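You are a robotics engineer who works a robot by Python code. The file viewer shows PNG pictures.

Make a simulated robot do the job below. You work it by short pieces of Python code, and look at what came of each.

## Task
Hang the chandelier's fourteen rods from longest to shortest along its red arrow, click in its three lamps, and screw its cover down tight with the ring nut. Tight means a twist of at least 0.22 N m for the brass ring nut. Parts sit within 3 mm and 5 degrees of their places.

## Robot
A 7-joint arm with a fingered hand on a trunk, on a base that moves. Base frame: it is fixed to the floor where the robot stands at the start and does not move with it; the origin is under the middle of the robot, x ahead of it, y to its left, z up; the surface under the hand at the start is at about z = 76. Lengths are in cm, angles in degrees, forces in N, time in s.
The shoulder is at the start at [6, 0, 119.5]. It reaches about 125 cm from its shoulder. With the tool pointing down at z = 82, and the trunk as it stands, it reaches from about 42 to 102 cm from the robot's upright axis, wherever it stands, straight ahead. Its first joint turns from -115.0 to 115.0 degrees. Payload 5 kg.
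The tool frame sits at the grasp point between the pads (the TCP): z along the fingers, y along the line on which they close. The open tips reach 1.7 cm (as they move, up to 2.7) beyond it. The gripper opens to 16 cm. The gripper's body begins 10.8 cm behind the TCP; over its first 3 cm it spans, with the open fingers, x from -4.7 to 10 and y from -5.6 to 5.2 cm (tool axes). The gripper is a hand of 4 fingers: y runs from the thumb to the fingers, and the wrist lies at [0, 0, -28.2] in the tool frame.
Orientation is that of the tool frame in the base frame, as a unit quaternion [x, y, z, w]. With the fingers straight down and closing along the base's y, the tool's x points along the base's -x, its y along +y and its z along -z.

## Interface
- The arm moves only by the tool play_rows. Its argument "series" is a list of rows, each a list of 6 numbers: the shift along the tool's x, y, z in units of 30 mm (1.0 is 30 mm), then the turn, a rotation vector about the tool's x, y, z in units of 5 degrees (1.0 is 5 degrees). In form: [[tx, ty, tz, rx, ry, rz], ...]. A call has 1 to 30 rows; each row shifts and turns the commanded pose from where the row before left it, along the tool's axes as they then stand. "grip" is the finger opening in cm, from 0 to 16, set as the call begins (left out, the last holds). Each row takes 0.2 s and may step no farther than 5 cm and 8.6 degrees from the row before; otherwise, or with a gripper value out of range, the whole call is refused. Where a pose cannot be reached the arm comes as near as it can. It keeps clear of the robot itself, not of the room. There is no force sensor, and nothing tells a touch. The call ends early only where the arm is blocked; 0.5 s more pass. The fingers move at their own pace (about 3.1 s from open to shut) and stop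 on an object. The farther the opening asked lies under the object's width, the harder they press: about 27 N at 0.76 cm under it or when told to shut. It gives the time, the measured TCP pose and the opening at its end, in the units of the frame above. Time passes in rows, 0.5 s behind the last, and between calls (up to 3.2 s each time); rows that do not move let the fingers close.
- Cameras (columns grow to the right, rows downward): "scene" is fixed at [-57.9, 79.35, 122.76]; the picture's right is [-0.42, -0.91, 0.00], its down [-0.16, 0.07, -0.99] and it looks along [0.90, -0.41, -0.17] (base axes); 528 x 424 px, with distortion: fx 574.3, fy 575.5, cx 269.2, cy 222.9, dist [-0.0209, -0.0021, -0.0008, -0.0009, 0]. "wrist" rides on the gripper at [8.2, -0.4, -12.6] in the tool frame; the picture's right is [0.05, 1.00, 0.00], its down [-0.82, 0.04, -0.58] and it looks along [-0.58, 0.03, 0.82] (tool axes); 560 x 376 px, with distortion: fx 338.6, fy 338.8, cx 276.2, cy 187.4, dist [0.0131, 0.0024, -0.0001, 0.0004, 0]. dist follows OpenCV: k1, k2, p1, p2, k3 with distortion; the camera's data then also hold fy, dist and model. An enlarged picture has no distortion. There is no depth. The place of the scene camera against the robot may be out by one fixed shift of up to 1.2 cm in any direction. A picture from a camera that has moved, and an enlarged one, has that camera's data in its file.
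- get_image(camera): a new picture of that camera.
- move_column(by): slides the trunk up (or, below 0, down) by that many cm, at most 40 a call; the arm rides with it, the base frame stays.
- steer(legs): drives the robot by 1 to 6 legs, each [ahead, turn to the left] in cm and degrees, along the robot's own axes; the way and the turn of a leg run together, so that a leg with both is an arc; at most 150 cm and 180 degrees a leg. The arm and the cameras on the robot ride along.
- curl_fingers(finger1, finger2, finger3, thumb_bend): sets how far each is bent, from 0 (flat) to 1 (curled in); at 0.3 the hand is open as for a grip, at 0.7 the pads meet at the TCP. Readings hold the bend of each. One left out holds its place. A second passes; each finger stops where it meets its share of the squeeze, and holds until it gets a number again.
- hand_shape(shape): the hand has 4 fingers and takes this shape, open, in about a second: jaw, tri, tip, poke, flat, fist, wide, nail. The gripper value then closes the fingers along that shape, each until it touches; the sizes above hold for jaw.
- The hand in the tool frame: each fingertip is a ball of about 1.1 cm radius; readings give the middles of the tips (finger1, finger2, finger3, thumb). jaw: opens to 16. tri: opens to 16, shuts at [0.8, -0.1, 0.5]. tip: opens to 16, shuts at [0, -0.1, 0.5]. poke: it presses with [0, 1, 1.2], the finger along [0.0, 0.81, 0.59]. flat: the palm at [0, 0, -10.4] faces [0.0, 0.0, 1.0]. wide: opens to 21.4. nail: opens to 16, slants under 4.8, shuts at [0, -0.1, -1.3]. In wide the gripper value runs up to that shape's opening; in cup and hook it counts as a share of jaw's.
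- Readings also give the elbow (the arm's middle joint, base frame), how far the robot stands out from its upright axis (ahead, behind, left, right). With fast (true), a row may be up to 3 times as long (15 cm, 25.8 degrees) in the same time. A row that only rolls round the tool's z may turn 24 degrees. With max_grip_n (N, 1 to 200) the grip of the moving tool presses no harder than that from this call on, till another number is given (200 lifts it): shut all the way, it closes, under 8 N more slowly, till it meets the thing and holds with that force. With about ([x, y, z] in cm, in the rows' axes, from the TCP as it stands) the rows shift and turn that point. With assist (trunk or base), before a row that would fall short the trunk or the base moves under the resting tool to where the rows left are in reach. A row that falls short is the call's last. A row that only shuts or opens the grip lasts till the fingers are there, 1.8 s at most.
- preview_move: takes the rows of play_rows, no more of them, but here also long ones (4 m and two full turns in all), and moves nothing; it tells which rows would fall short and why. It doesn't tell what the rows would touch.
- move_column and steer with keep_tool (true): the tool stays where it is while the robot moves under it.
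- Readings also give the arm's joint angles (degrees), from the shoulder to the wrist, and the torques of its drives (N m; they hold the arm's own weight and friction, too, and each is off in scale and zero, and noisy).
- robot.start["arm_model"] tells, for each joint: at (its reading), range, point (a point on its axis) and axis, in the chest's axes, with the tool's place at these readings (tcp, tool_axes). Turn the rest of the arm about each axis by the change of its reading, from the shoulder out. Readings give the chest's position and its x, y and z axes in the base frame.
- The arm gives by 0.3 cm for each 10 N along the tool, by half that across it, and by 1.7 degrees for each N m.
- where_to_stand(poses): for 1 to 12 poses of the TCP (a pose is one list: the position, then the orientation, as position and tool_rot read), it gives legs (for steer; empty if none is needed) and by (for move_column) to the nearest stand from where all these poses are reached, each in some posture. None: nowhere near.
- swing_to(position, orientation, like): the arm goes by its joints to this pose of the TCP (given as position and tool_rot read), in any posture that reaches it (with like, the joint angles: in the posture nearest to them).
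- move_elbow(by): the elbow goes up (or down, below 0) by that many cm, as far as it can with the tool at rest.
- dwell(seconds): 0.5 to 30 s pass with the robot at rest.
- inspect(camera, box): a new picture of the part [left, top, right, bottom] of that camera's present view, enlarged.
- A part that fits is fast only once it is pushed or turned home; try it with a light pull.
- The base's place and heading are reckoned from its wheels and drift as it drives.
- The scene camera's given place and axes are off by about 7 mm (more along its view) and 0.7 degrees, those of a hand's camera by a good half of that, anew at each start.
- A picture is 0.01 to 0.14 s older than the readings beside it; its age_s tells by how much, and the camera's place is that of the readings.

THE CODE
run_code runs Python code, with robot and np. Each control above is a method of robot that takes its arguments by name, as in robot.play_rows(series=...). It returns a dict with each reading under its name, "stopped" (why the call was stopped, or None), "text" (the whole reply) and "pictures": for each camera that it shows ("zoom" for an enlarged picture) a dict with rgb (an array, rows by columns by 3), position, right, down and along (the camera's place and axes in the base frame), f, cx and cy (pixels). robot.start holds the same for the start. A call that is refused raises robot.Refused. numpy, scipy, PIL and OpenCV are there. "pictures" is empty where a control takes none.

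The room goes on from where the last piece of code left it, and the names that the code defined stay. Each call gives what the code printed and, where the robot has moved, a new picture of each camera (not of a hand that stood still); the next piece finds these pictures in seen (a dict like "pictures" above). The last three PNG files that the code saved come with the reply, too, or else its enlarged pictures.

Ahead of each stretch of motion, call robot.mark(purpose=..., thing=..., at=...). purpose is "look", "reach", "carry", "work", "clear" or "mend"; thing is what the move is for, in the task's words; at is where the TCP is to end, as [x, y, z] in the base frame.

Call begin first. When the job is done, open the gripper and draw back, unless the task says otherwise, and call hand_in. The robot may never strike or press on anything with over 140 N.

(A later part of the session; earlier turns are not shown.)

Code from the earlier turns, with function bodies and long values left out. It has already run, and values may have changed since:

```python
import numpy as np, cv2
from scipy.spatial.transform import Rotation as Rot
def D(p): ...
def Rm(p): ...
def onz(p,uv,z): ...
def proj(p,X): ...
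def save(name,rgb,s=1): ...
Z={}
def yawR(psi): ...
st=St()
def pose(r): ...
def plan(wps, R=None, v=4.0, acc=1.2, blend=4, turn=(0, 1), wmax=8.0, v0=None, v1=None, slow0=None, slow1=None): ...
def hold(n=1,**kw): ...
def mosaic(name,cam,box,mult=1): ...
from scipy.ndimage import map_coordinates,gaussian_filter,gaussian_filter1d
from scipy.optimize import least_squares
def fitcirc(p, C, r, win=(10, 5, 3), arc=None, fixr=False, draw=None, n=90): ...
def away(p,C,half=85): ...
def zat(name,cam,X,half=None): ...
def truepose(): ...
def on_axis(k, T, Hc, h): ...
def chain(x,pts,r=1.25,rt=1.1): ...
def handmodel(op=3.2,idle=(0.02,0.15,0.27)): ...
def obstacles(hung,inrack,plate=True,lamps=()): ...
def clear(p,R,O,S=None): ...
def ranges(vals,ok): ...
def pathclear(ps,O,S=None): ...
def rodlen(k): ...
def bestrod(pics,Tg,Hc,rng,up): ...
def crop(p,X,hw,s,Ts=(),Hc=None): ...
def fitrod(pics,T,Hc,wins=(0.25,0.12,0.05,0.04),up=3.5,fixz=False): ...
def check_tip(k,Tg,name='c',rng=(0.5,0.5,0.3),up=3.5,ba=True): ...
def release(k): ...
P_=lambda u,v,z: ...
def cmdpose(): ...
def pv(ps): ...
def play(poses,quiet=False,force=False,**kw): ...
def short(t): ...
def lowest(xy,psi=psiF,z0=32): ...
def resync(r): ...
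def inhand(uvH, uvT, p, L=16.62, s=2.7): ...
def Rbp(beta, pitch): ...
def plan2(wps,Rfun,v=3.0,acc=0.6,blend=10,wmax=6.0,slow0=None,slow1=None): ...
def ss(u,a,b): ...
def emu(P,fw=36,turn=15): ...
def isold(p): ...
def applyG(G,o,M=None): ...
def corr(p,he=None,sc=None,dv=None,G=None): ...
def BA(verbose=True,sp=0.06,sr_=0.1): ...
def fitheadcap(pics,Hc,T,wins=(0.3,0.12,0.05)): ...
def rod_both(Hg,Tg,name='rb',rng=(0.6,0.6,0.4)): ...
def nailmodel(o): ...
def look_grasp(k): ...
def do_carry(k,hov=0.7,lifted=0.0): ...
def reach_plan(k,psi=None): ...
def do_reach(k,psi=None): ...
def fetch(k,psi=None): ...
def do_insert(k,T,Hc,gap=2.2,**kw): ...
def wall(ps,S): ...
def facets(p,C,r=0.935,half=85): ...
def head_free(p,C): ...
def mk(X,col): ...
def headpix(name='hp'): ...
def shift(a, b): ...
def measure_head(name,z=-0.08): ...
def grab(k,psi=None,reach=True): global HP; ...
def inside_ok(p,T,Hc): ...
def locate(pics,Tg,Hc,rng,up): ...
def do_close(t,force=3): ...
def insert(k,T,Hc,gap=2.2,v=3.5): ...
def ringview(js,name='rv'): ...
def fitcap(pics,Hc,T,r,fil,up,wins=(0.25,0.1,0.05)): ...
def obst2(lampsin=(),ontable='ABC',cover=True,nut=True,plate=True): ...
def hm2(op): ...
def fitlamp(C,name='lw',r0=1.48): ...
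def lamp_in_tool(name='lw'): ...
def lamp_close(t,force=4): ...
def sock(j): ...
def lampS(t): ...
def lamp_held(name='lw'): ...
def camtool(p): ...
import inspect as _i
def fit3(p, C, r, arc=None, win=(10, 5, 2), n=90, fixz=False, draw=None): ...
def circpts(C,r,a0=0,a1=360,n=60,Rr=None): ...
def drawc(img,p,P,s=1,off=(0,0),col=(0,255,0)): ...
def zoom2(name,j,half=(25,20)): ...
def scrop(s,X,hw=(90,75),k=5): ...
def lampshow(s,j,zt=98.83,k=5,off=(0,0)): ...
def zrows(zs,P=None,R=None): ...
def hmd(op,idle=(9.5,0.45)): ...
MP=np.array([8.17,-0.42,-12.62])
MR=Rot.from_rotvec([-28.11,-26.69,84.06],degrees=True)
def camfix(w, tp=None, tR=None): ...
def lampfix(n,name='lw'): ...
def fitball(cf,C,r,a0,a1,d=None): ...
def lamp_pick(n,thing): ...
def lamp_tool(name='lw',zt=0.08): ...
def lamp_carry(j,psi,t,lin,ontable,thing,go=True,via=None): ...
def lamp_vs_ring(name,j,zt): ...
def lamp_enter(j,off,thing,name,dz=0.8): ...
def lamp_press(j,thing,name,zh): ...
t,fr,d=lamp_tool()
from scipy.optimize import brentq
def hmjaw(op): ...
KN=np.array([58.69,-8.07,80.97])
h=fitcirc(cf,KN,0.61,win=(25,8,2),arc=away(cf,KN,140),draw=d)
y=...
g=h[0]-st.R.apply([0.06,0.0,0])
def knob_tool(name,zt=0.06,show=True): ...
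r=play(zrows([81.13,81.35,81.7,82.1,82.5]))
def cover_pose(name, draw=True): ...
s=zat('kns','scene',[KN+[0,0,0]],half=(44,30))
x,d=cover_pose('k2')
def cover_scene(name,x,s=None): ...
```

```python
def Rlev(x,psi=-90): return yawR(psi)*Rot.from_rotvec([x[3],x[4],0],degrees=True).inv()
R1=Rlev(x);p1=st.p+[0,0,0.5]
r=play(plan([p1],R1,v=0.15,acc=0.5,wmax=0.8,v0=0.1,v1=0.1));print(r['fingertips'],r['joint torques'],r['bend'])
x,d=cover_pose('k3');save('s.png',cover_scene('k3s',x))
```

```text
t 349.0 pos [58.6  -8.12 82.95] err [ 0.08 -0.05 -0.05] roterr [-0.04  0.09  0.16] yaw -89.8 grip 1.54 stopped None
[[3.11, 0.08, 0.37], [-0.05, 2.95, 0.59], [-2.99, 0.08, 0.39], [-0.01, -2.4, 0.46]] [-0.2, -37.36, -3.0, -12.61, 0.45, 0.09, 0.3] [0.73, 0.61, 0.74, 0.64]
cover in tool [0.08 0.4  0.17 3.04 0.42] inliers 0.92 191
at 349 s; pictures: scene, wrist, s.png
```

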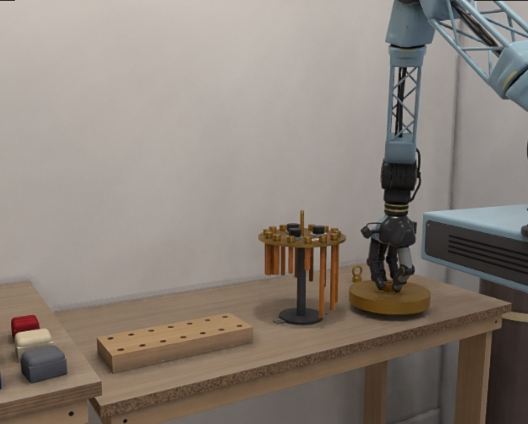

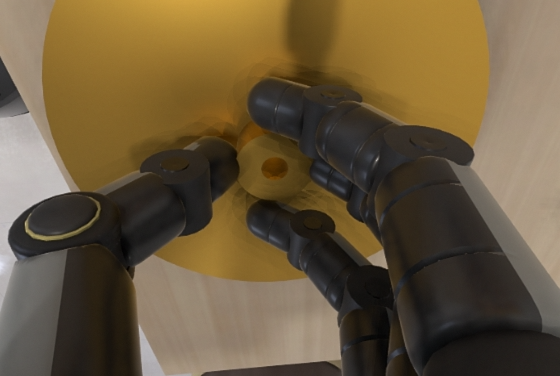

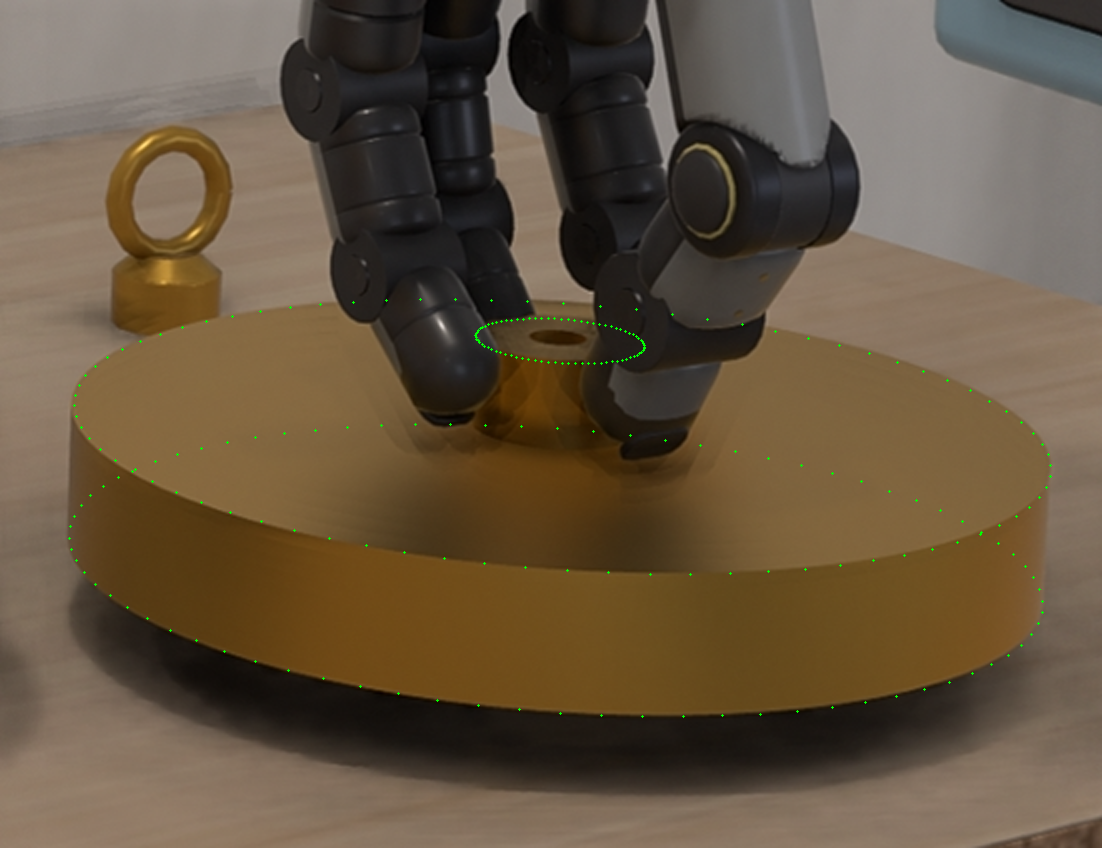

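```python
cf=camfix(Z['kn'])
dep=brentq(lambda dd:proj(cf,circpts(h[0]-[0,0,dd],0.6145))[:,1].max()-195.5,0.5,4);print('hole depth',dep)
STUD=np.array([62.30,16.10,102.78])
Rg=Rlev(x);Kt=STUD+[0,0,dep+0.45];goal=Kt-Rg.apply(x[:3]);P0=st.p.copy()
ps=plan([np.r_[P0[:2],109.6],np.r_[goal[:2],109.6],goal],Rg,v=3.2,acc=0.7,blend=[9,2][0] if False else 4,turn=(0,0.5),slow1=(2.0,0.7))
Rc_=Rot.from_rotvec([x[3],x[4],0],degrees=True)
SC=np.array([np.r_[x[:3]+Rc_.apply([10.2*np.cos(a),10.2*np.sin(a),z]),0.2] for a in np.arange(0,6.283,0.04) for z in (2.1,3.5,4.75)])
O=[o for o in obst2((2,0,1),'',cover=False) if o[0]!='rack1']
print(len(ps),[(round(float(clear(p,R,O,SC)[0]),1),clear(p,R,O,SC)[1]) for p,R in ps]);print(pathclear(ps,O,SC),pathclear(ps,O,hmjaw(3.5)),pv(ps)[:60]);print(np.array([p for p,R in ps]).round(1).tolist())
```

```text
hole depth 2.237308450943358
22 [(4.7, 'rod3'), (4.7, 'rod3'), (4.7, 'rod3'), (4.7, 'rod3'), (4.7, 'rod3'), (3.9, 'plate'), (3.3, 'plate'), (3.5, 'plate'), (5.2, 'head3'), (6.5, 'head3'), (6.4, 'head3'), (5.9, 'lamp@0'), (3.5, 'stud'), (1.7, 'stud'), (2.7, 'stud'), (5.4, 'stud'), (6.1, 'head10'), (5.1, 'head10'), (4.3, 'head10'), (3.7, 'head10'), (3.0, 'head10'), (2.5, 'head0')]
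(np.float64(1.7229439387563965), 'stud') (np.float64(1.811065464016506), 'stud') every row is in reach
[[58.5, -8.1, 83.6], [58.5, -8.1, 85.0], [58.5, -8.1, 87.0], [58.5, -8.1, 89.8], [58.5, -8.1, 93.0], [58.5, -8.1, 96.2], [58.5, -8.1, 99.4], [58.5, -8.1, 102.6], [58.5, -8.1, 105.8], [58.7, -7.0, 108.7], [59.1, -4.0, 109.6], [59.5, -0.9, 109.6], [60.0, 2.3, 109.6], [60.4, 5.4, 109.6], [60.9, 8.6, 109.6], [61.3, 11.6, 109.6], [61.6, 13.9, 109.3], [61.8, 15.3, 108.3], [61.9, 15.7, 107.5], [61.9, 15.9, 106.8], [61.9, 16.0, 106.1], [61.9, 16.0, 105.6]]
at 349 s; pictures: scene, wrist
```

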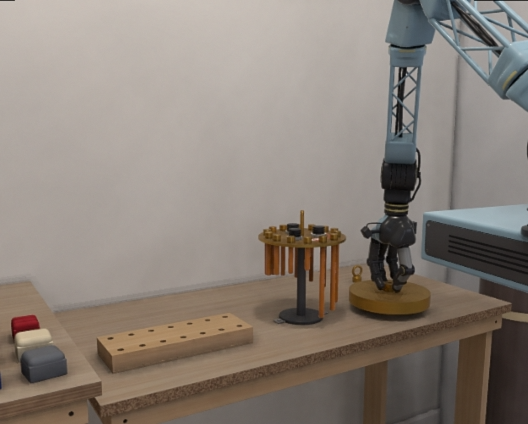

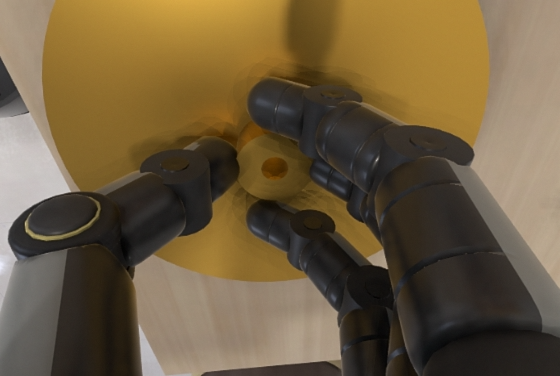

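```python
ps=plan([np.r_[P0[:2],103],np.r_[59.2,-3,109.8],np.r_[goal[:2],109.8],goal],Rg,v=3.2,acc=0.7,blend=4,turn=(0,0.5),slow1=(2.0,0.7))
c1=pathclear(ps,O,SC);print(len(ps),c1);assert c1[0]>1.5
r=play(ps);print(r['fingertips'],r['joint torques'],r['bend'],r['robot x, y, heading'])
x,d=cover_pose('k4');save('w.png',d);save('s.png',cover_scene('k4s',x))
def est_tcp(w):
    # true TCP from the reading and from the picture's camera pose (independent noise)
    tp,tR=pose(st.last);M=Rot.from_matrix(Rm(w).T);R2=M*MR.inv();return tp,np.array(w['position'])-st.R.apply(MP),(tR*st.R.inv()).as_rotvec(degrees=True),(R2*st.R.inv()).as_rotvec(degrees=True)
e=est_tcp(Z['k4']);print(st.p,e)
```

```text
22 (np.float64(1.9240445688768946), 'stud')
t 353.9 pos [ 61.88  16.   105.53] err [-0.01 -0.02 -0.08] roterr [-0.15 -0.12  0.16] yaw -89.9 grip 1.53 stopped None
[[3.11, 0.08, 0.37], [0.01, 2.81, 0.65], [-2.99, 0.08, 0.39], [-0.01, -2.4, 0.46]] [-1.0, -32.44, -5.04, -17.29, 0.49, -0.22, 0.49] [0.73, 0.61, 0.74, 0.64] [-1.82, -4.73, -0.1]
cover in tool [ 0.16  0.34  0.32  3.5  -0.97] inliers 0.92 182
[ 61.89  16.02 105.61] (array([ 61.88,  16.  , 105.53]), array([ 61.95,  16.  , 105.66]), array([-0.15, -0.12,  0.16]), array([-0.02, -0.09,  0.12]))
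at 354 s; pictures: scene, wrist, w.png, s.png
```

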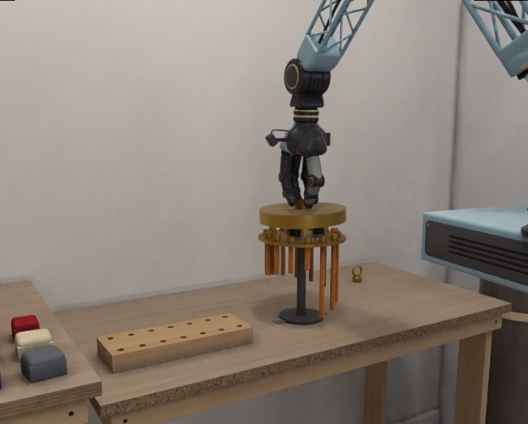

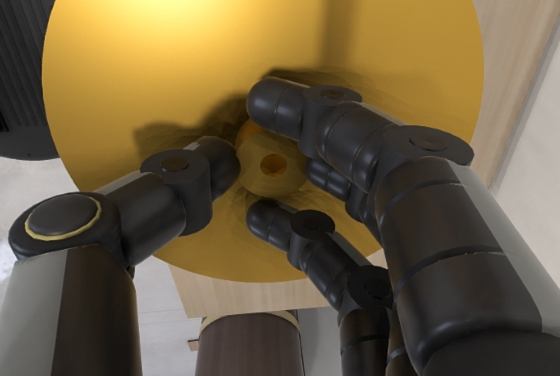

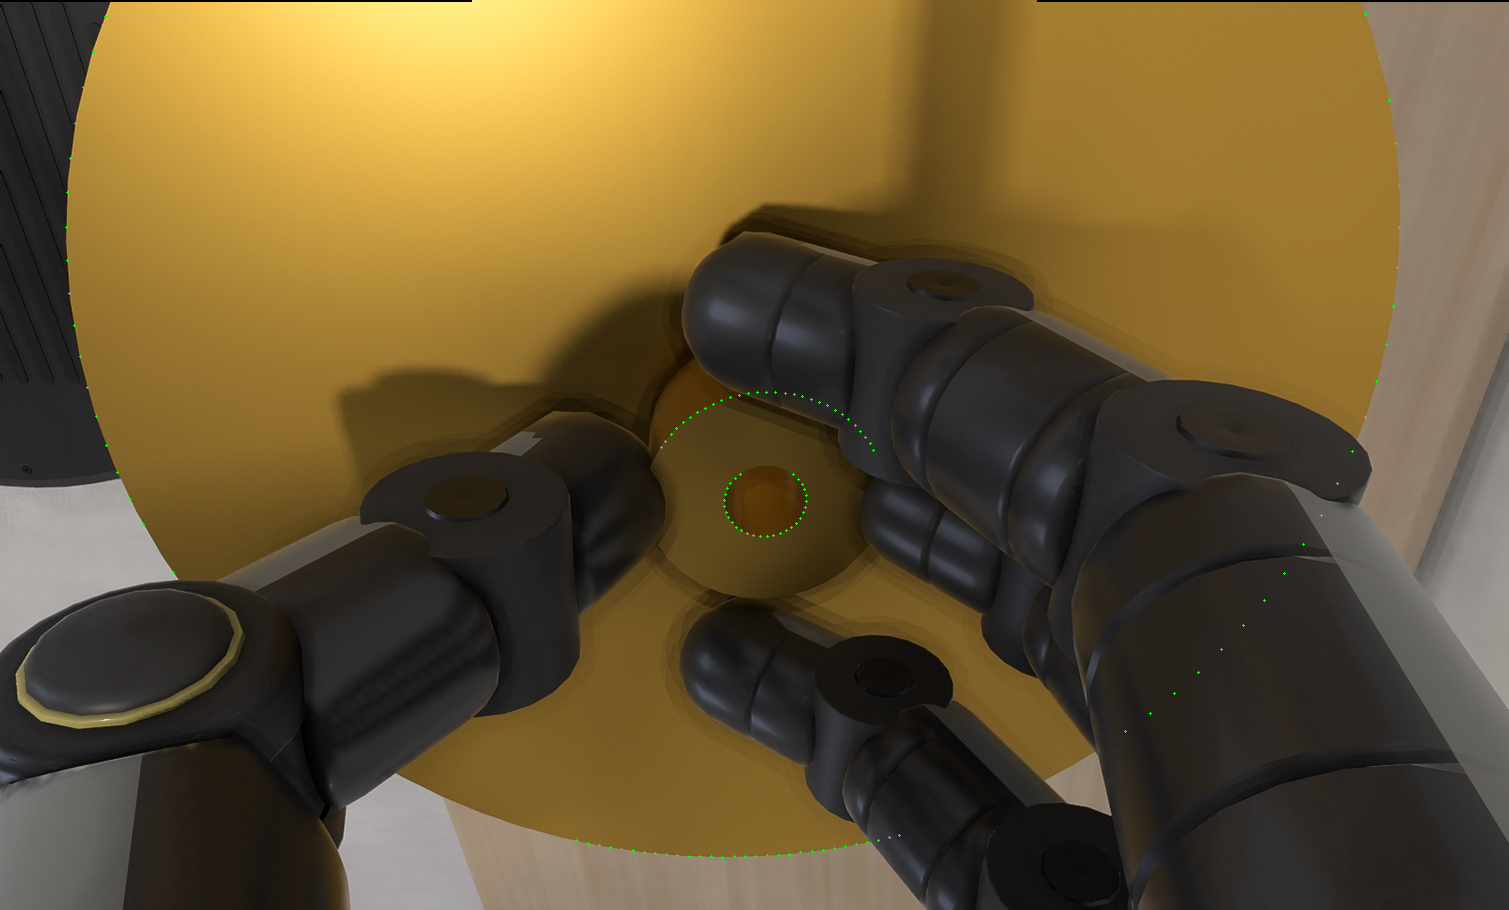

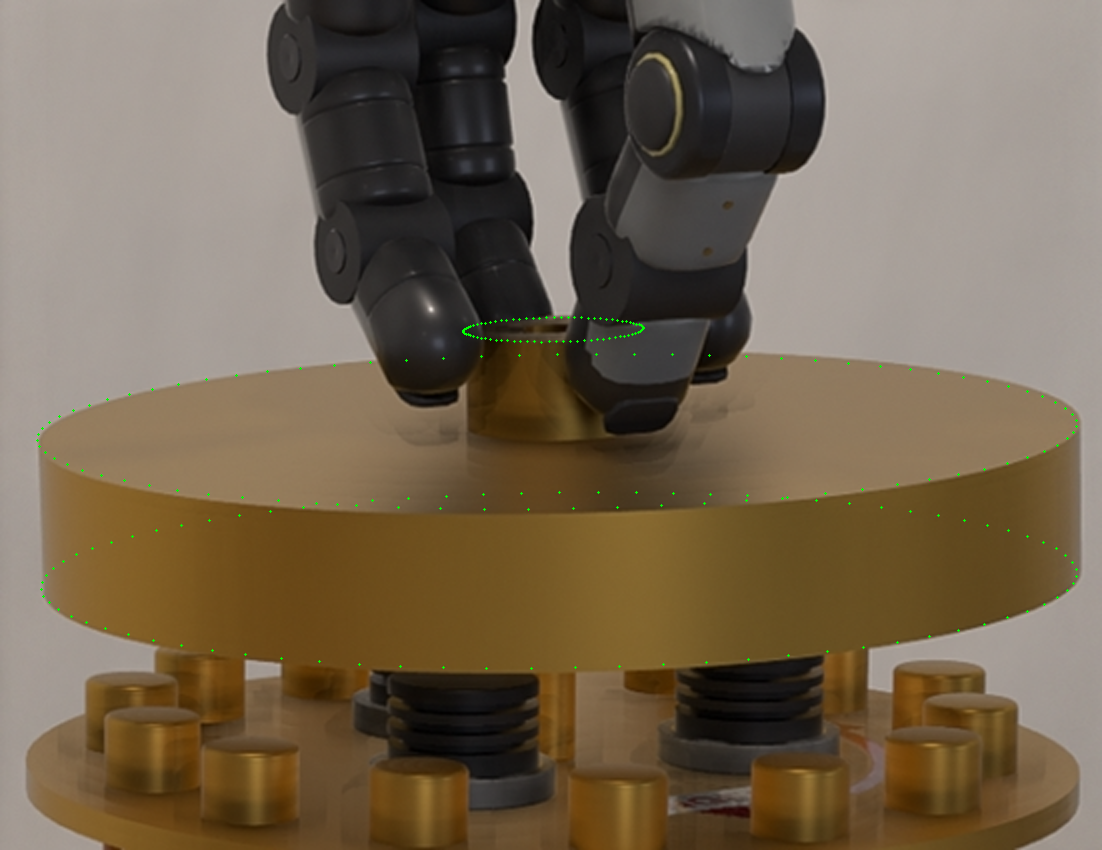

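```python
def edgefit(c,items,fun_pts,x0,wins=(8,4,2),prior=None):
    x=np.array(x0,float);img=c['rgb'].astype(np.float32)
    for win in wins:
        E=[]
        for it in items:
            uv=proj(c,fun_pts(x,it,0));tt=proj(c,fun_pts(x,it,1e-3))-uv;tt/=np.linalg.norm(tt,axis=1)[:,None];nn=np.c_[tt[:,1],-tt[:,0]]
            s=np.arange(-win-3,win+3.01,0.25);P=uv[:,None]+s[None,:,None]*nn[:,None]
            prof=np.stack([map_coordinates(img[...,k],[P[...,1],P[...,0]],order=1,mode='nearest') for k in range(3)],-1)
            g=np.linalg.norm(gaussian_filter1d(prof,4,axis=1,order=1),axis=2)*4;g[:,np.abs(s)>win]=0;j=g.argmax(1);e=P[np.arange(len(j)),j]
            ok=(g.max(1)>1.5)&(e[:,0]>3)&(e[:,1]>3)&(e[:,0]<img.shape[1]-4)&(e[:,1]<img.shape[0]-4);E.append((it,ok,e,nn))
        res=least_squares(lambda x:np.concatenate([((proj(c,fun_pts(x,it,0))-e)*nn).sum(1)[ok] for it,ok,e,nn in E]+([prior(x)] if prior else [])),x,loss='cauchy',f_scale=max(0.5,win/6));x=res.x
    return x,float((np.abs(res.fun)<1).mean())
cs=corr(Z['k4s']);al=STUD-cs['position'];al[2]=0;al/=np.linalg.norm(al);rt=np.array([al[1],-al[0],0])
K=st.p+st.R.apply(x[:3]);Rc=st.R*Rot.from_rotvec([x[3],x[4],0],degrees=True);ax=Rc.apply([0,0,1])
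def cpts(y,it,e):
    a=Rot.from_rotvec(y[2]*al+y[3]*rt,degrees=True);n=a.apply(ax);u=rt-n*(rt@n);u/=np.linalg.norm(u);v=np.cross(u,n)
    C=K+ax*2.237+y[0]*rt+[0,0,y[1]]+y[4]*al;z=it[1]-2.237
    if it[0]=='c': th=np.radians(np.linspace(it[2],it[3],60))+e;return C+n*z+10.344*(np.outer(np.cos(th),u)+np.outer(np.sin(th),v))
    zz=np.linspace(0.3,2.7,30)+e;th=np.radians(-4.3 if it[2]>0 else 184.3);return C+np.outer(z+zz,n)+10.344*(np.cos(th)*u+np.sin(th)*v)
print('v along',np.cross(rt,ax)@al)
its=[('c',1.94,0,55),('c',1.94,120,180),('c',1.94,185,355),('c',4.94,185,355),('l',1.94,1),('l',1.94,-1)]
y,fr=edgefit(cs,its,cpts,[0,0,0,0,0],prior=lambda y:np.array([y[4]*30]));print('scene: right, up, roll, pitch, along',y.round(3),fr)
cp_=corr(Z['pl'])
def spts(y,it,e): zz=np.linspace(98.9,101.3,30)+e;return np.array([STUD[0],STUD[1],0])+np.outer(zz,[0,0,1])+rt*(y[0]+it*y[1])
print('stud lateral, r',edgefit(cp_,[1,-1],spts,[0,0.48]))
Hb=K+ax*2.237;print('hole bottom by command',Hb,'offset right/along',(Hb-STUD)@rt,(Hb-STUD)@al,rt,al)
```

```text
v along 0.9996714336965278
Traceback (most recent call last):
  File "code136", line 22, in <module>
    y,fr=edgefit(cs,its,cpts,[0,0,0,0,0],prior=lambda y:np.array([y[4]*30]));print('scene: right, up, roll, pitch, along',y.round(3),fr)
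         ~~~~~~~^^^^^^^^^^^^^^^^^^^^^^^^^^^^^^^^^^^^^^^^^^^^^^^^^^^^^^^^^^^^
  File "code136", line 6, in edgefit
    uv=proj(c,fun_pts(x,it,0));tt=proj(c,fun_pts(x,it,1e-3))-uv;tt/=np.linalg.norm(tt,axis=1)[:,None];nn=np.c_[tt[:,1],-tt[:,0]]
  File "code2", line 18, in proj
    uv,_=cv2.projectPoints(Xc,np.zeros(3),np.zeros(3),K(p),D(p)); return uv[:,0,:]
                                                      ~^^^
TypeError: 'numpy.ndarray' object is not callable
at 354 s; pictures: none, as the robot has not moved
```

```python
KT=K.copy()
def K(p): return np.array([[p['f'],0,p['cx']],[0,p.get('fy',p['f']) or p['f'],p['cy']],[0,0,1.0]])
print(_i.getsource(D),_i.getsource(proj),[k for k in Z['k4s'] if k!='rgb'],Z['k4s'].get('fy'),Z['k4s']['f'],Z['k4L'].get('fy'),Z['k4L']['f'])
def cpts(y,it,e):
    a=Rot.from_rotvec(y[2]*al+y[3]*rt,degrees=True);n=a.apply(ax);u=rt-n*(rt@n);u/=np.linalg.norm(u);v=np.cross(u,n)
    C=KT+ax*2.237+y[0]*rt+[0,0,y[1]]+y[4]*al;z=it[1]-2.237
    if it[0]=='c': th=np.radians(np.linspace(it[2],it[3],60))+e;return C+n*z+10.344*(np.outer(np.cos(th),u)+np.outer(np.sin(th),v))
    zz=np.linspace(0.3,2.7,30)+e;th=np.radians(-4.3 if it[2]>0 else 184.3);return C+np.outer(z+zz,n)+10.344*(np.cos(th)*u+np.sin(th)*v)
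y,fr=edgefit(cs,its,cpts,[0,0,0,0,0],prior=lambda y:np.array([y[4]*30]));print('scene: right, up, roll, pitch, along',y.round(3),fr)
cp_=corr(Z['pl'])
def spts(y,it,e): zz=np.linspace(99.9,101.3,30)+e;return np.array([STUD[0],STUD[1],0])+np.outer(zz,[0,0,1])+rt*(y[0]+it*y[1])
ys_,fs=edgefit(cp_,[1,-1],spts,[0,0.48]);print('stud lateral, r',ys_.round(3),fs)
Hb=KT+ax*2.237;print('hole bottom by command',Hb,'offset right/along',(Hb-STUD)@rt,(Hb-STUD)@al,rt,al)
```

```text
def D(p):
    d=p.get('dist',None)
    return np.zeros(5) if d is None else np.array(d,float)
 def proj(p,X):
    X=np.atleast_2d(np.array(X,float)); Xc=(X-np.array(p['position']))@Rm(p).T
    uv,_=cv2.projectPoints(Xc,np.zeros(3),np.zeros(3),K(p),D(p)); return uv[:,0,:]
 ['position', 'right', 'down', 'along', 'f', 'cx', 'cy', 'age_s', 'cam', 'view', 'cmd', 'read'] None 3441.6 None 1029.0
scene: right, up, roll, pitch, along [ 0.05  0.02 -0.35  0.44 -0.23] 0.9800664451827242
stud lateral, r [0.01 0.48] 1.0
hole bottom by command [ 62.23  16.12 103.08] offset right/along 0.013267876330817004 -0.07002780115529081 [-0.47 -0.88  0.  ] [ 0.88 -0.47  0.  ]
at 354 s; pictures: none, as the robot has not moved
```

```python
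Rg=Rlev(x);hb_t=x[:3]+Rot.from_rotvec([x[3],x[4],0],degrees=True).apply([0,0,2.237])
Hgoal=Hb-0.053*rt+0.06*al;dRv=(Rg*st.R.inv()).as_rotvec();ps=[]
for u,dz in ((0.5,0.0),(1,0.08),(1,0.25),(1,0.47),(1,0.7),(1,0.92)):
    Ru=Rot.from_rotvec(dRv*u)*st.R;ps.append((Hb+(Hgoal-Hb)*u-[0,0,dz]-Ru.apply(hb_t),Ru))
r=play(ps);print(r['fingertips'],r['joint torques'],r['bend'])
x,d=cover_pose('k5');save('w.png',Z['k5']['rgb']);save('s.png',cover_scene('k5s',x))
```

```text
t 355.5 pos [ 62.04  15.9  104.7 ] err [ 0.09 -0.08  0.01] roterr [-0.09  0.17  0.16] yaw -89.8 grip 1.53 stopped None
[[3.11, 0.08, 0.37], [0.01, 2.81, 0.65], [-2.99, 0.08, 0.39], [-0.01, -2.4, 0.46]] [0.65, -32.76, -4.5, -17.22, 0.65, -0.07, 0.12] [0.73, 0.61, 0.74, 0.64]
cover in tool [ 0.16  0.34  0.32  3.45 -1.81] inliers 0.94 180
at 356 s; pictures: scene, wrist, w.png, s.png
```

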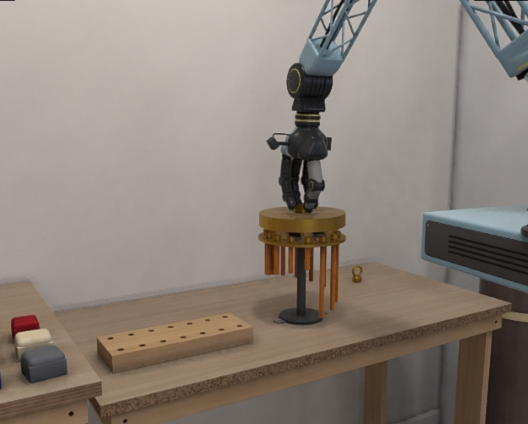

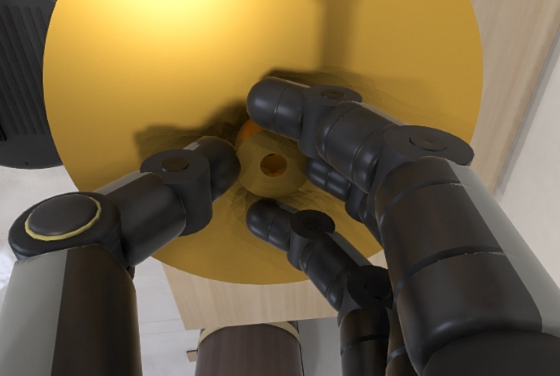

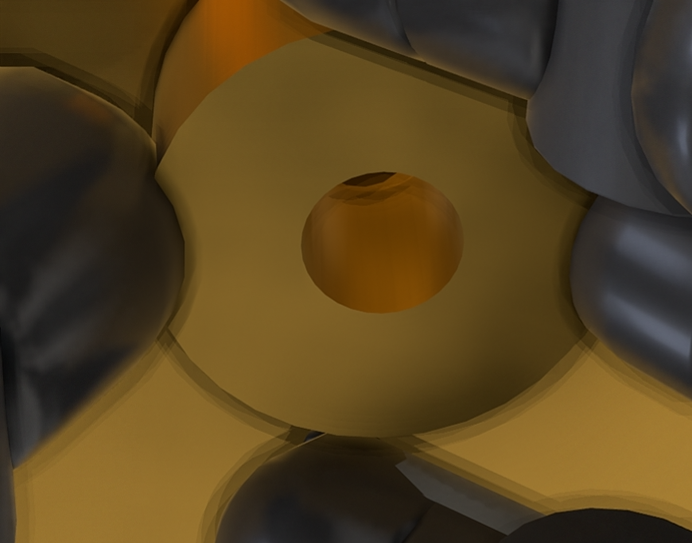

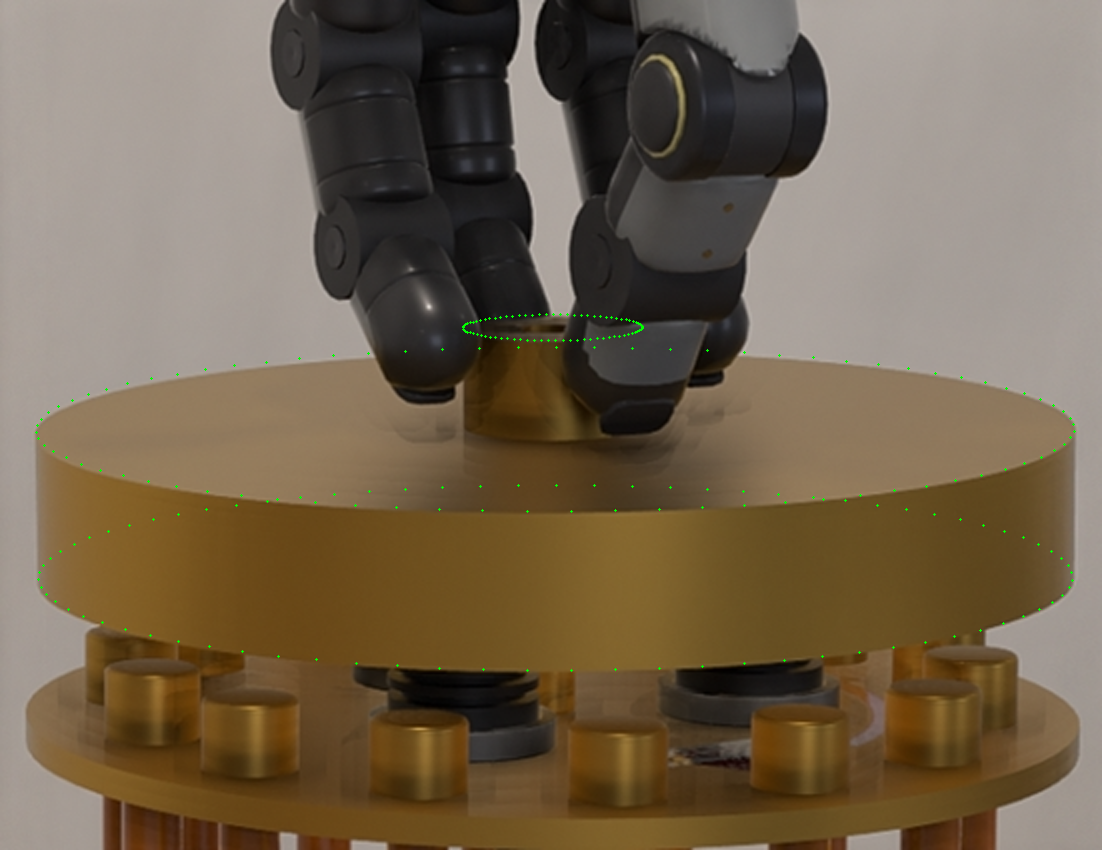

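```python
z0=st.p[2];robot.mark(purpose='carry',thing='cover',at=[float(st.p[0]),float(st.p[1]),float(z0-2.8)])
r=play(zrows([z0-dz for dz in (0.25,0.65,1.1,1.55,1.95,2.3,2.55,2.75,2.9,3.05)]));print(r['fingertips'],r['joint torques'],r['bend'])
x,d=cover_pose('k6');save('w.png',Z['k6']['rgb']);save('s.png',cover_scene('k6s',x))
```

```text
t 357.6 pos [ 61.98  15.84 101.87] err [ 0.03 -0.14  0.23] roterr [-0.33  0.25  0.24] yaw -89.7 grip 1.53 stopped None
[[3.11, 0.08, 0.37], [-0.01, 2.71, 0.72], [-2.99, 0.08, 0.39], [-0.01, -2.4, 0.46]] [0.7, -31.55, -5.55, -15.97, 0.52, 0.04, 0.3] [0.73, 0.62, 0.74, 0.64]
cover in tool [ 0.17  0.34  0.29  3.35 -0.69] inliers 0.88 170
at 358 s; pictures: scene, wrist, w.png, s.png
```

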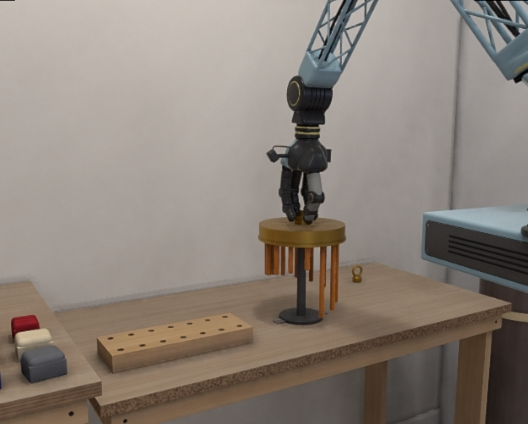

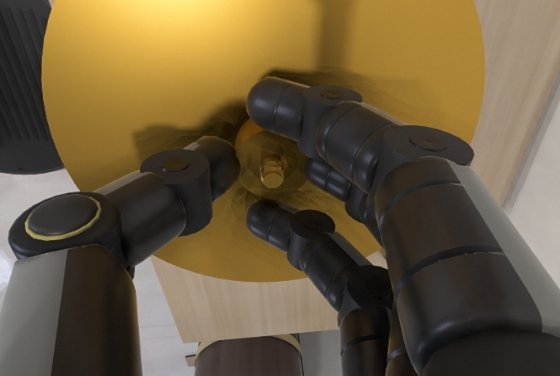

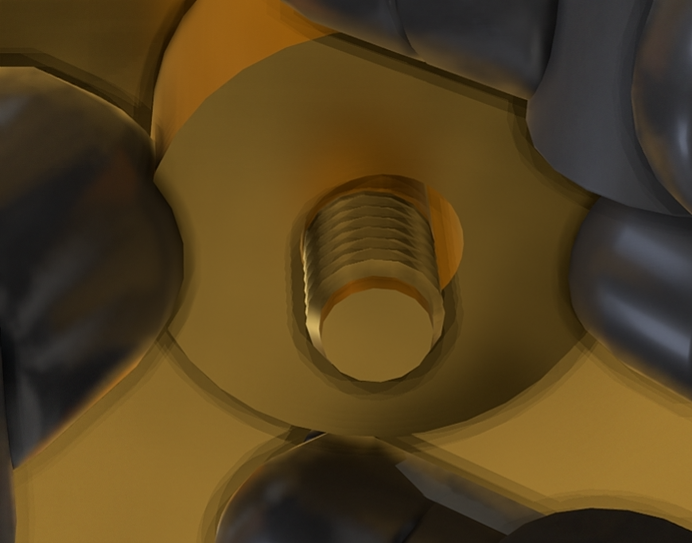

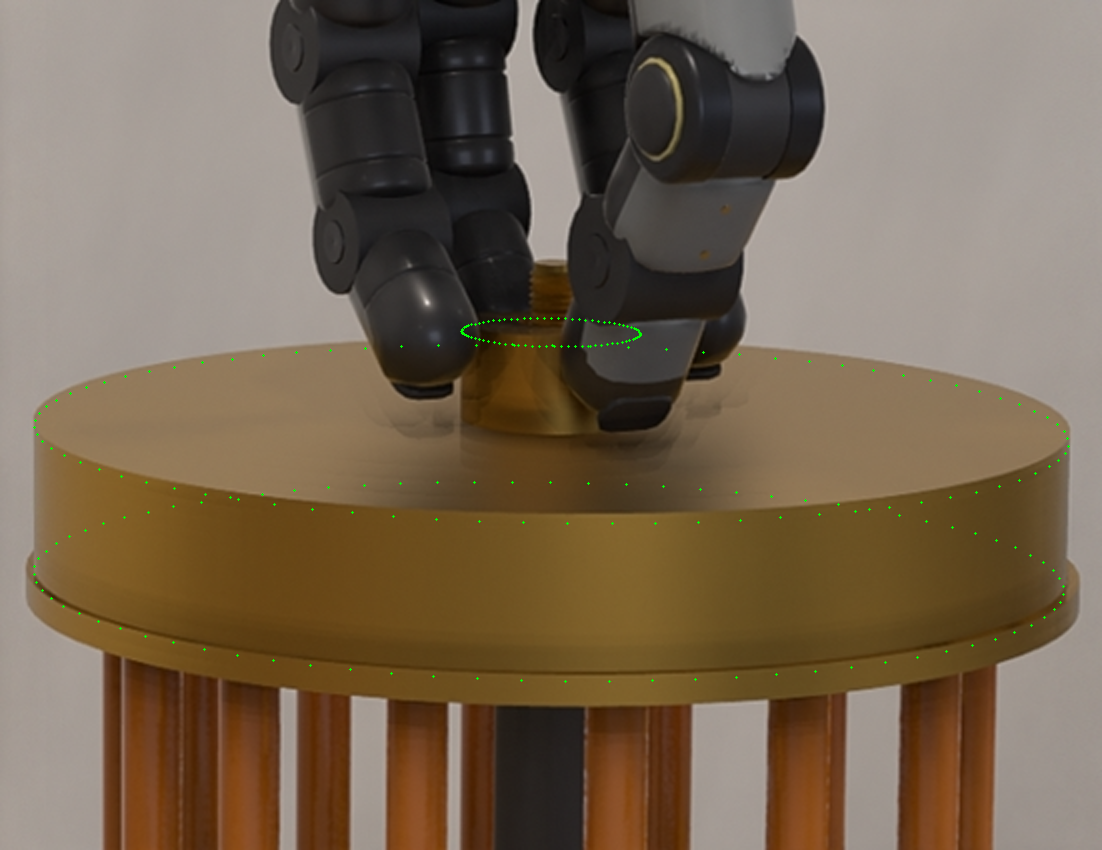

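```python
def cover_on_plate(name):
    global KT,ax
    s=zat(name,'scene',[[62.3,16.1,98.5]],half=(48,25));c=corr(s);KT=np.array([62.3,16.1,101.57]);ax=np.array([0,0,-1.0])
    its=[('c',1.94,0,50),('c',1.94,125,180),('c',1.94,185,355),('l',1.94,1),('l',1.94,-1)]
    y,fr=edgefit(c,its,cpts,[0,0,0,0,0],prior=lambda y:np.array([y[4]*30]));print('cover: right, up, roll, pitch, along',y.round(3),fr)
    def pp(y,it,e): th=np.radians(np.linspace(190,350,80))+e;return np.array([62.3,16.1,it+y[1]])+y[0]*rt+y[2]*(np.outer(np.cos(th),rt)+np.outer(np.sin(th),al))
    print('plate lower edge',edgefit(c,[96.03],pp,[0,0,10.55]))
    return s
s=cover_on_plate('cvp');save('s.png',s['rgb'][150:,:],2)
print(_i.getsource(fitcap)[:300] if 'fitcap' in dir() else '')
```

```text
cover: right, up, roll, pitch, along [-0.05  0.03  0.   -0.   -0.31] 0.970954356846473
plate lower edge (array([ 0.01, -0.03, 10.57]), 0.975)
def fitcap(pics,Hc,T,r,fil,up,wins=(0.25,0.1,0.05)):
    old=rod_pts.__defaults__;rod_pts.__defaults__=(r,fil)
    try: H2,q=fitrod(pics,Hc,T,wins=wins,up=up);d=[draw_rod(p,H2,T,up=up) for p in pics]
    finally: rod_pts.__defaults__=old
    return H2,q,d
at 358 s; pictures: s.png
```

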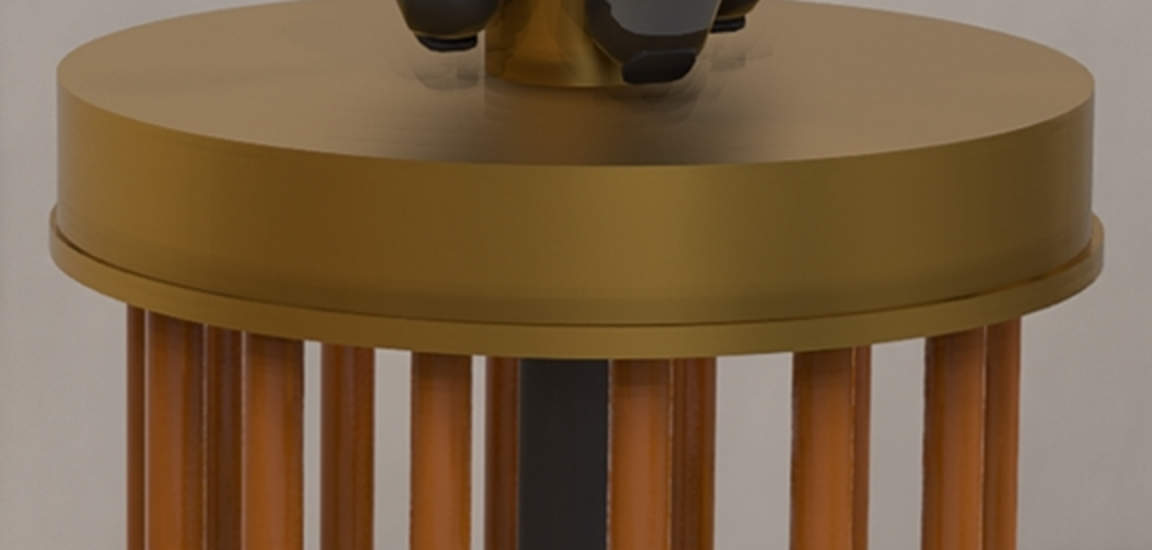

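```python
sN=zat('nuts','scene',[[84.3,-14.85,78.5]],half=(14,14));cN=corr(sN)
def nut_sil(c,g,B,Rn,part,n=40,e=0):
    # silhouette points of the nut: g=(base r, base h, ring centre h, ring R, tube r); nut frame: z up, ring in the y-z plane
    o=Rn.inv().apply(c['position']-B);rb,hb,hc,Rr,rt_=g
    if part[0] in('out','in'):
        th=np.radians(np.linspace(part[1],part[2],n))+e;U=np.c_[0*th,np.cos(th),np.sin(th)];T=np.c_[0*th,-np.sin(th),np.cos(th)];Cc=[0,0,hc]+Rr*U
        v=Cc-o;N=np.cross(T,v);N/=np.linalg.norm(N,axis=1)[:,None];N*=np.sign((N*U).sum(1))[:,None]
        P=Cc+rt_*N*(1 if part[0]=='out' else -1)
    elif part[0]=='side':
        a=np.arctan2(o[1],o[0])+part[1]*np.arccos(rb/np.hypot(o[0],o[1]));zz=np.linspace(0.15,0.9,n//3)*hb+e;P=np.c_[rb*np.cos(a)+0*zz,rb*np.sin(a)+0*zz,zz]
    else:
        a=np.arctan2(o[1],o[0])+np.radians(np.linspace(part[1],part[2],n))+e;P=np.c_[rb*np.cos(a),rb*np.sin(a),0*a+(hb if part[0]=='top' else 0)]
    return B+Rn.apply(P)
def npts(y,it,e): return nut_sil(cN,y[3:],np.r_[np.array([84.3,-14.85])+y[0]*rtn[:2]+y[1]*aln[:2],76.03],Rot.from_euler('z',y[2],degrees=True),it,e=e)
aln=np.r_[np.array([84.3,-14.85])-cN['position'][:2],0];aln/=np.linalg.norm(aln);rtn=np.array([aln[1],-aln[0],0])
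its=[('out',-45,225),('in',0,360),('side',1),('side',-1),('bot',-70,70),('top',-60,60)]
for y0 in (-9,-57):
    y,fr=edgefit(cN,its,npts,[0,0,y0,1.37,1.31,3.2,1.44,0.27],wins=(6,4,2,2));print(y.round(3),fr)
    if y0==-9: yN=y
big,_,o_=scrop(sN,[84.3,-14.85,78.5],hw=(50,60),k=7)
for it in its: drawc(big,cN,npts(yN,it,0),7,o_)
save('s.png',big)
```

```text
[ 0.02 -0.01 -0.96  1.37  1.36  3.34  1.48  0.33] 0.9180327868852459
[ 0.02 -0.01 -0.95  1.37  1.36  3.34  1.48  0.33] 0.9289617486338798
at 358 s; pictures: s.png
```

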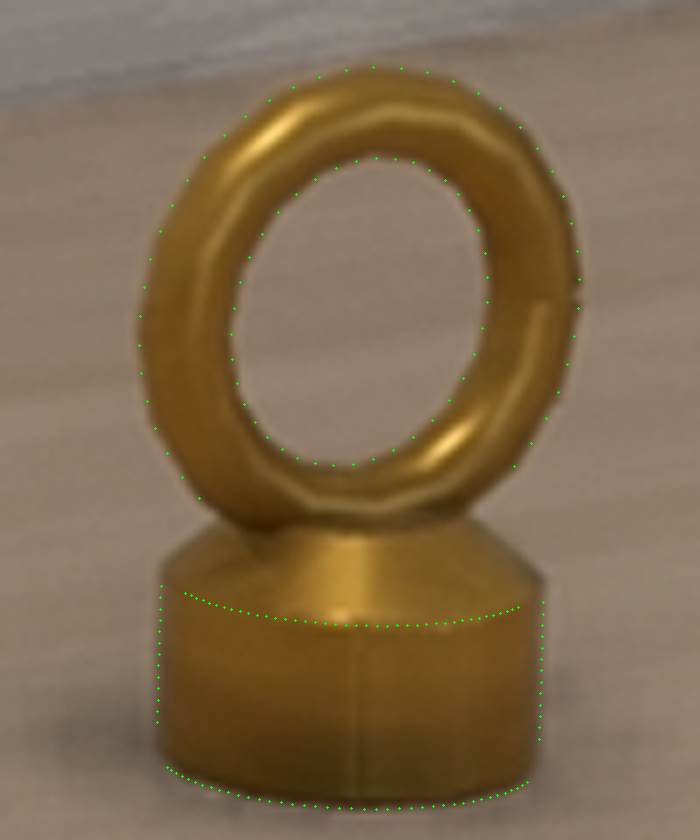

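```python
NG=yN[3:].copy();NB=np.array([84.29,-14.87,76.03])
OC=[o for o in obst2((),'',cover=False,nut=False) if o[0]!='rack1']+[('cover',62.3,16.1,10.45,96.6,99.65),('knob',62.3,16.1,1.9,99.6,101.6)]
ON=OC+[('nut',NB[0],NB[1],1.8,76,81.2)]
P0=st.p.copy();up=np.r_[P0[:2],105.6]
robot.mark(purpose='clear',thing='cover',at=[float(v) for v in up])
r=play([(P0+[0,0,0.1],st.R),(P0+[0,0,0.2],st.R),(P0+[0,0,0.25],st.R)],grip=5.4,quiet=True);print(r['grip_width'],r['fingertips'])
assert r['fingertips'][1][1]-r['fingertips'][3][1]>6.6
r=play(plan([up],yawR(-90),v=2.0,acc=1.0),quiet=True)
RN=yawR(-1);goal=np.r_[NB[:2],83.8]
ps=plan([np.r_[68,7,107.5],np.r_[80,-10,103],np.r_[NB[:2],92],goal],RN,v=4.0,acc=1.0,blend=5,turn=(0.0,0.8),slow1=(1.5,0.8))
cl=[(round(float(clear(p,R,ON,hm2(max(5.6,16-i*0.9)))[0]),1),clear(p,R,ON,hm2(max(5.6,16-i*0.9)))[1]) for i,(p,R) in enumerate(ps)];print(cl,pv(ps)[:60])
assert min(c[0] for c in cl)>0.9
robot.mark(purpose='reach',thing='ring nut',at=[float(v) for v in goal])
r=robot.hand_shape(shape='tip');st.last=r;print(r['stopped'],r['fingertips'],r['position'])
r=play(ps,grip=5.6);print(r['fingertips'],r['joint torques'],r['joint angles'])
w=zat('nw','wrist',[NB,NB+[0,0,5]],half=(46,30));save('w.png',w['rgb'],1.4)
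s=cover_on_plate('cvp');save('s.png',s['rgb'],2)
```

```text
3.42 [[3.01, 1.65, 0.53], [-0.01, 3.56, 0.68], [-2.95, 1.42, 0.56], [-0.04, -3.35, 0.42]]
[(4.0, 'cover'), (4.3, 'cover'), (4.8, 'cover'), (5.3, 'cover'), (5.6, 'cover'), (7.1, 'cover'), (7.6, 'cover'), (8.1, 'cover'), (8.9, 'cover'), (10.0, 'cover'), (11.1, 'cover'), (11.8, 'cover'), (12.4, 'cover'), (11.5, 'nut'), (8.2, 'nut'), (5.3, 'nut'), (3.5, 'nut'), (2.6, 'nut'), (2.0, 'nut'), (1.6, 'nut')] every row is in reach
None [[2.96, 11.56, -0.82], [0.0, 8.9, 0.73], [-3.1, 12.06, -1.18], [0.0, -8.9, 0.61]] [62.05, 15.93, 105.62]
t 365.7 pos [ 84.29 -14.91  83.85] err [ 0.   -0.04  0.05] roterr [ 0.12  0.11 -0.15] yaw -1.1 grip 5.52 stopped None
[[2.93, 12.42, -1.44], [-0.03, 3.81, 0.62], [-3.03, 12.44, -1.54], [-0.05, -3.98, 0.4]] [-0.39, -50.99, -2.46, -16.75, 0.66, 0.07, 0.22] [3.2, 59.4, -7.1, 75.6, 8.6, 45.5, -101.9]
cover: right, up, roll, pitch, along [-0.03  0.03 -0.02  0.02 -0.3 ] 0.9626556016597511
plate lower edge (array([ 0.01, -0.03, 10.57]), 0.9625)
at 366 s; pictures: scene, wrist, w.png, s.png
```

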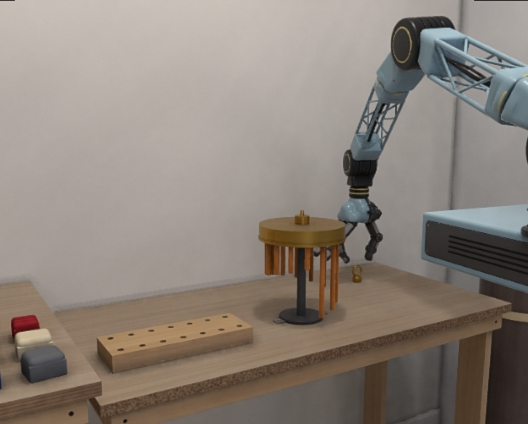

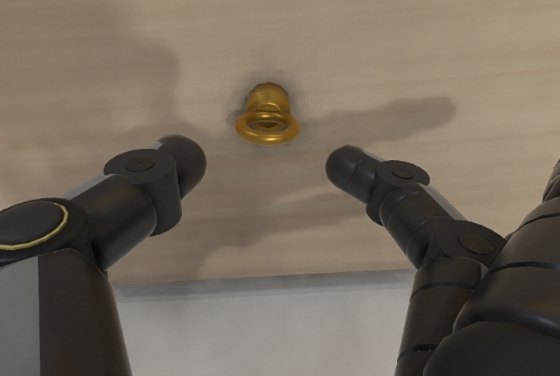

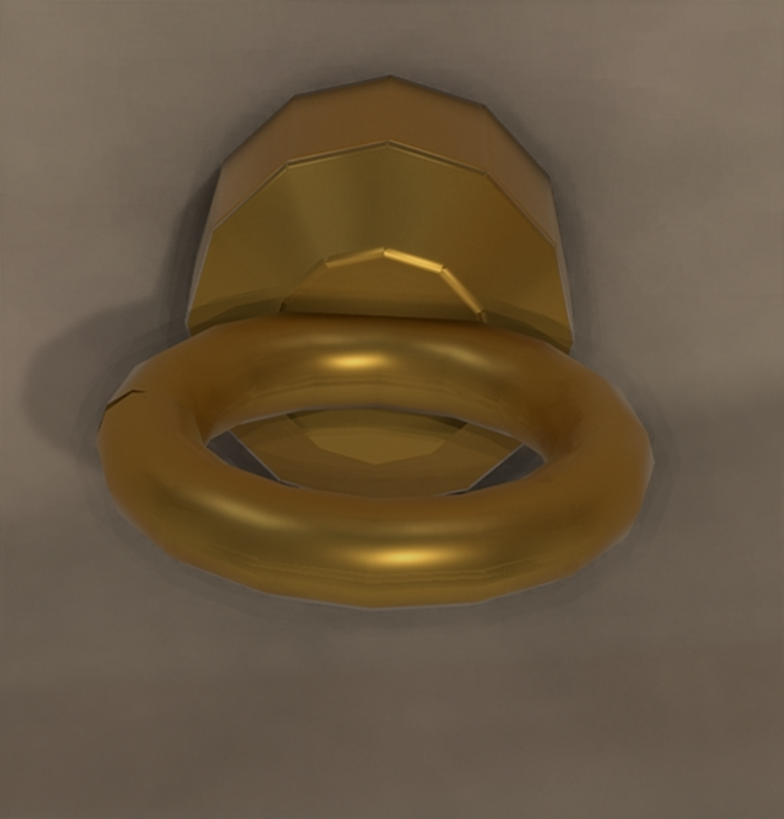

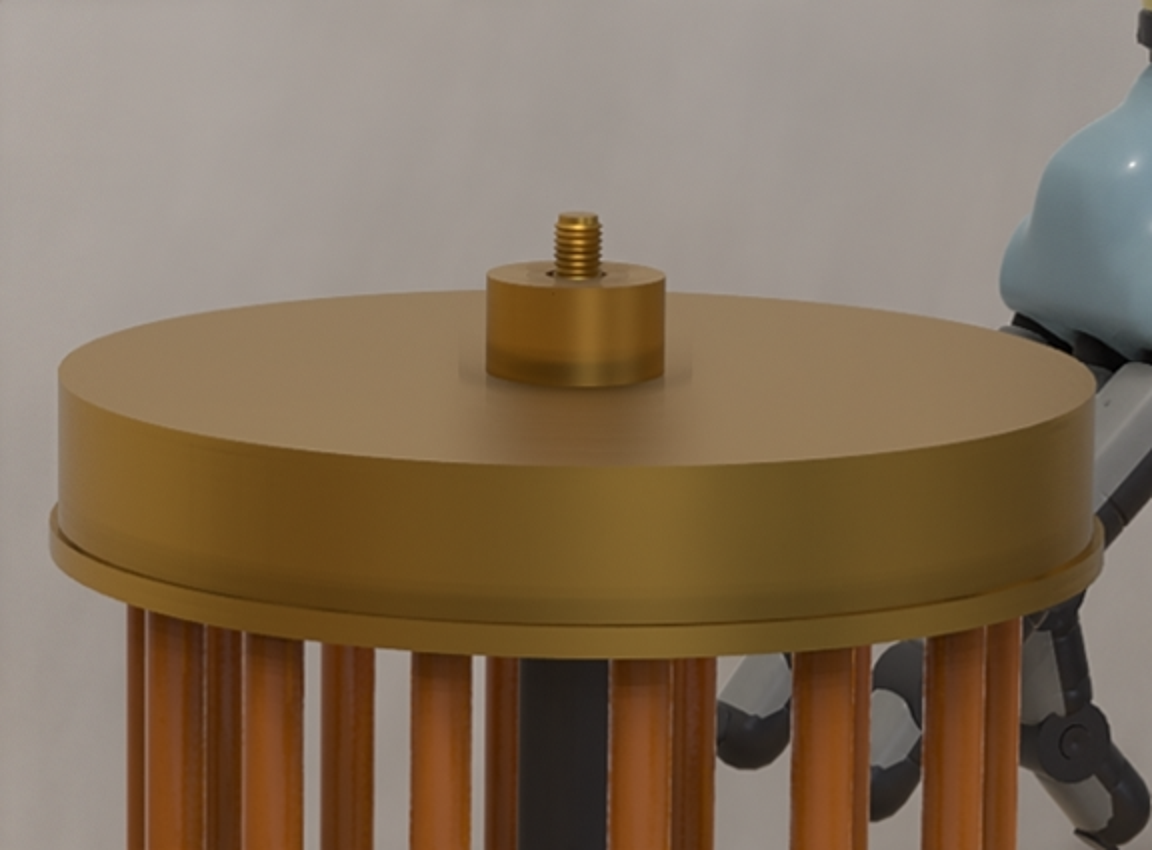

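```python
def nut_pts(c,g,B,Rn,part,e=0):
    if part[0]=='poly':
        a0,a1=np.radians([part[2],part[2]+30]);u=np.linspace(0.12,0.88,10)+e;z=g[1] if part[1] else 0
        P=np.outer(1-u,[np.cos(a0),np.sin(a0),0])*g[0]+np.outer(u,[np.cos(a1),np.sin(a1),0])*g[0]+[0,0,z];return B+Rn.apply(P)
    return nut_sil(c,g,B,Rn,part,e=e)
w=Z['nw'];cf=camfix(w)
def npw(y,it,e): return nut_pts(cf,y[3:],np.r_[y[:2],76.03],Rot.from_euler('z',y[2],degrees=True),it,e)
# near side is -x of the nut
its=[('poly',0,a) for a in (120,150,180,210)]+[('poly',1,a) for a in (90,120,150,180,210,240)]+[('out',-15,195),('in',55,125)]
uv=np.array([[389,143],[391,76]])/1.4
B0=(onz(cf,uv[0],76.03+1.36)+[1.39,0,0]);print(B0,onz(cf,uv[1],76.03)+[1.39,0,0])
y,fr=edgefit(cf,its,npw,[B0[0],B0[1],-1,1.39,1.36,3.34,1.48,0.33],wins=(12,6,3,2),prior=lambda y:(y[3:]-[1.39,1.36,3.34,1.48,0.33])*np.array([20,40,60,20,20]));print(y.round(3),fr)
d=cv2.resize(w['rgb'],None,fx=1.5,fy=1.5,interpolation=cv2.INTER_CUBIC)
for it in its: drawc(d,cf,npw(y,it,0),1.5)
save('w.png',d);yW=y
```

```text
[ 84.19 -14.83  77.39] [ 84.18 -14.83  76.03]
[ 84.14 -14.87  -1.22   1.37   1.41   3.33   1.47   0.33] 0.8432432432432433
at 366 s; pictures: w.png
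```

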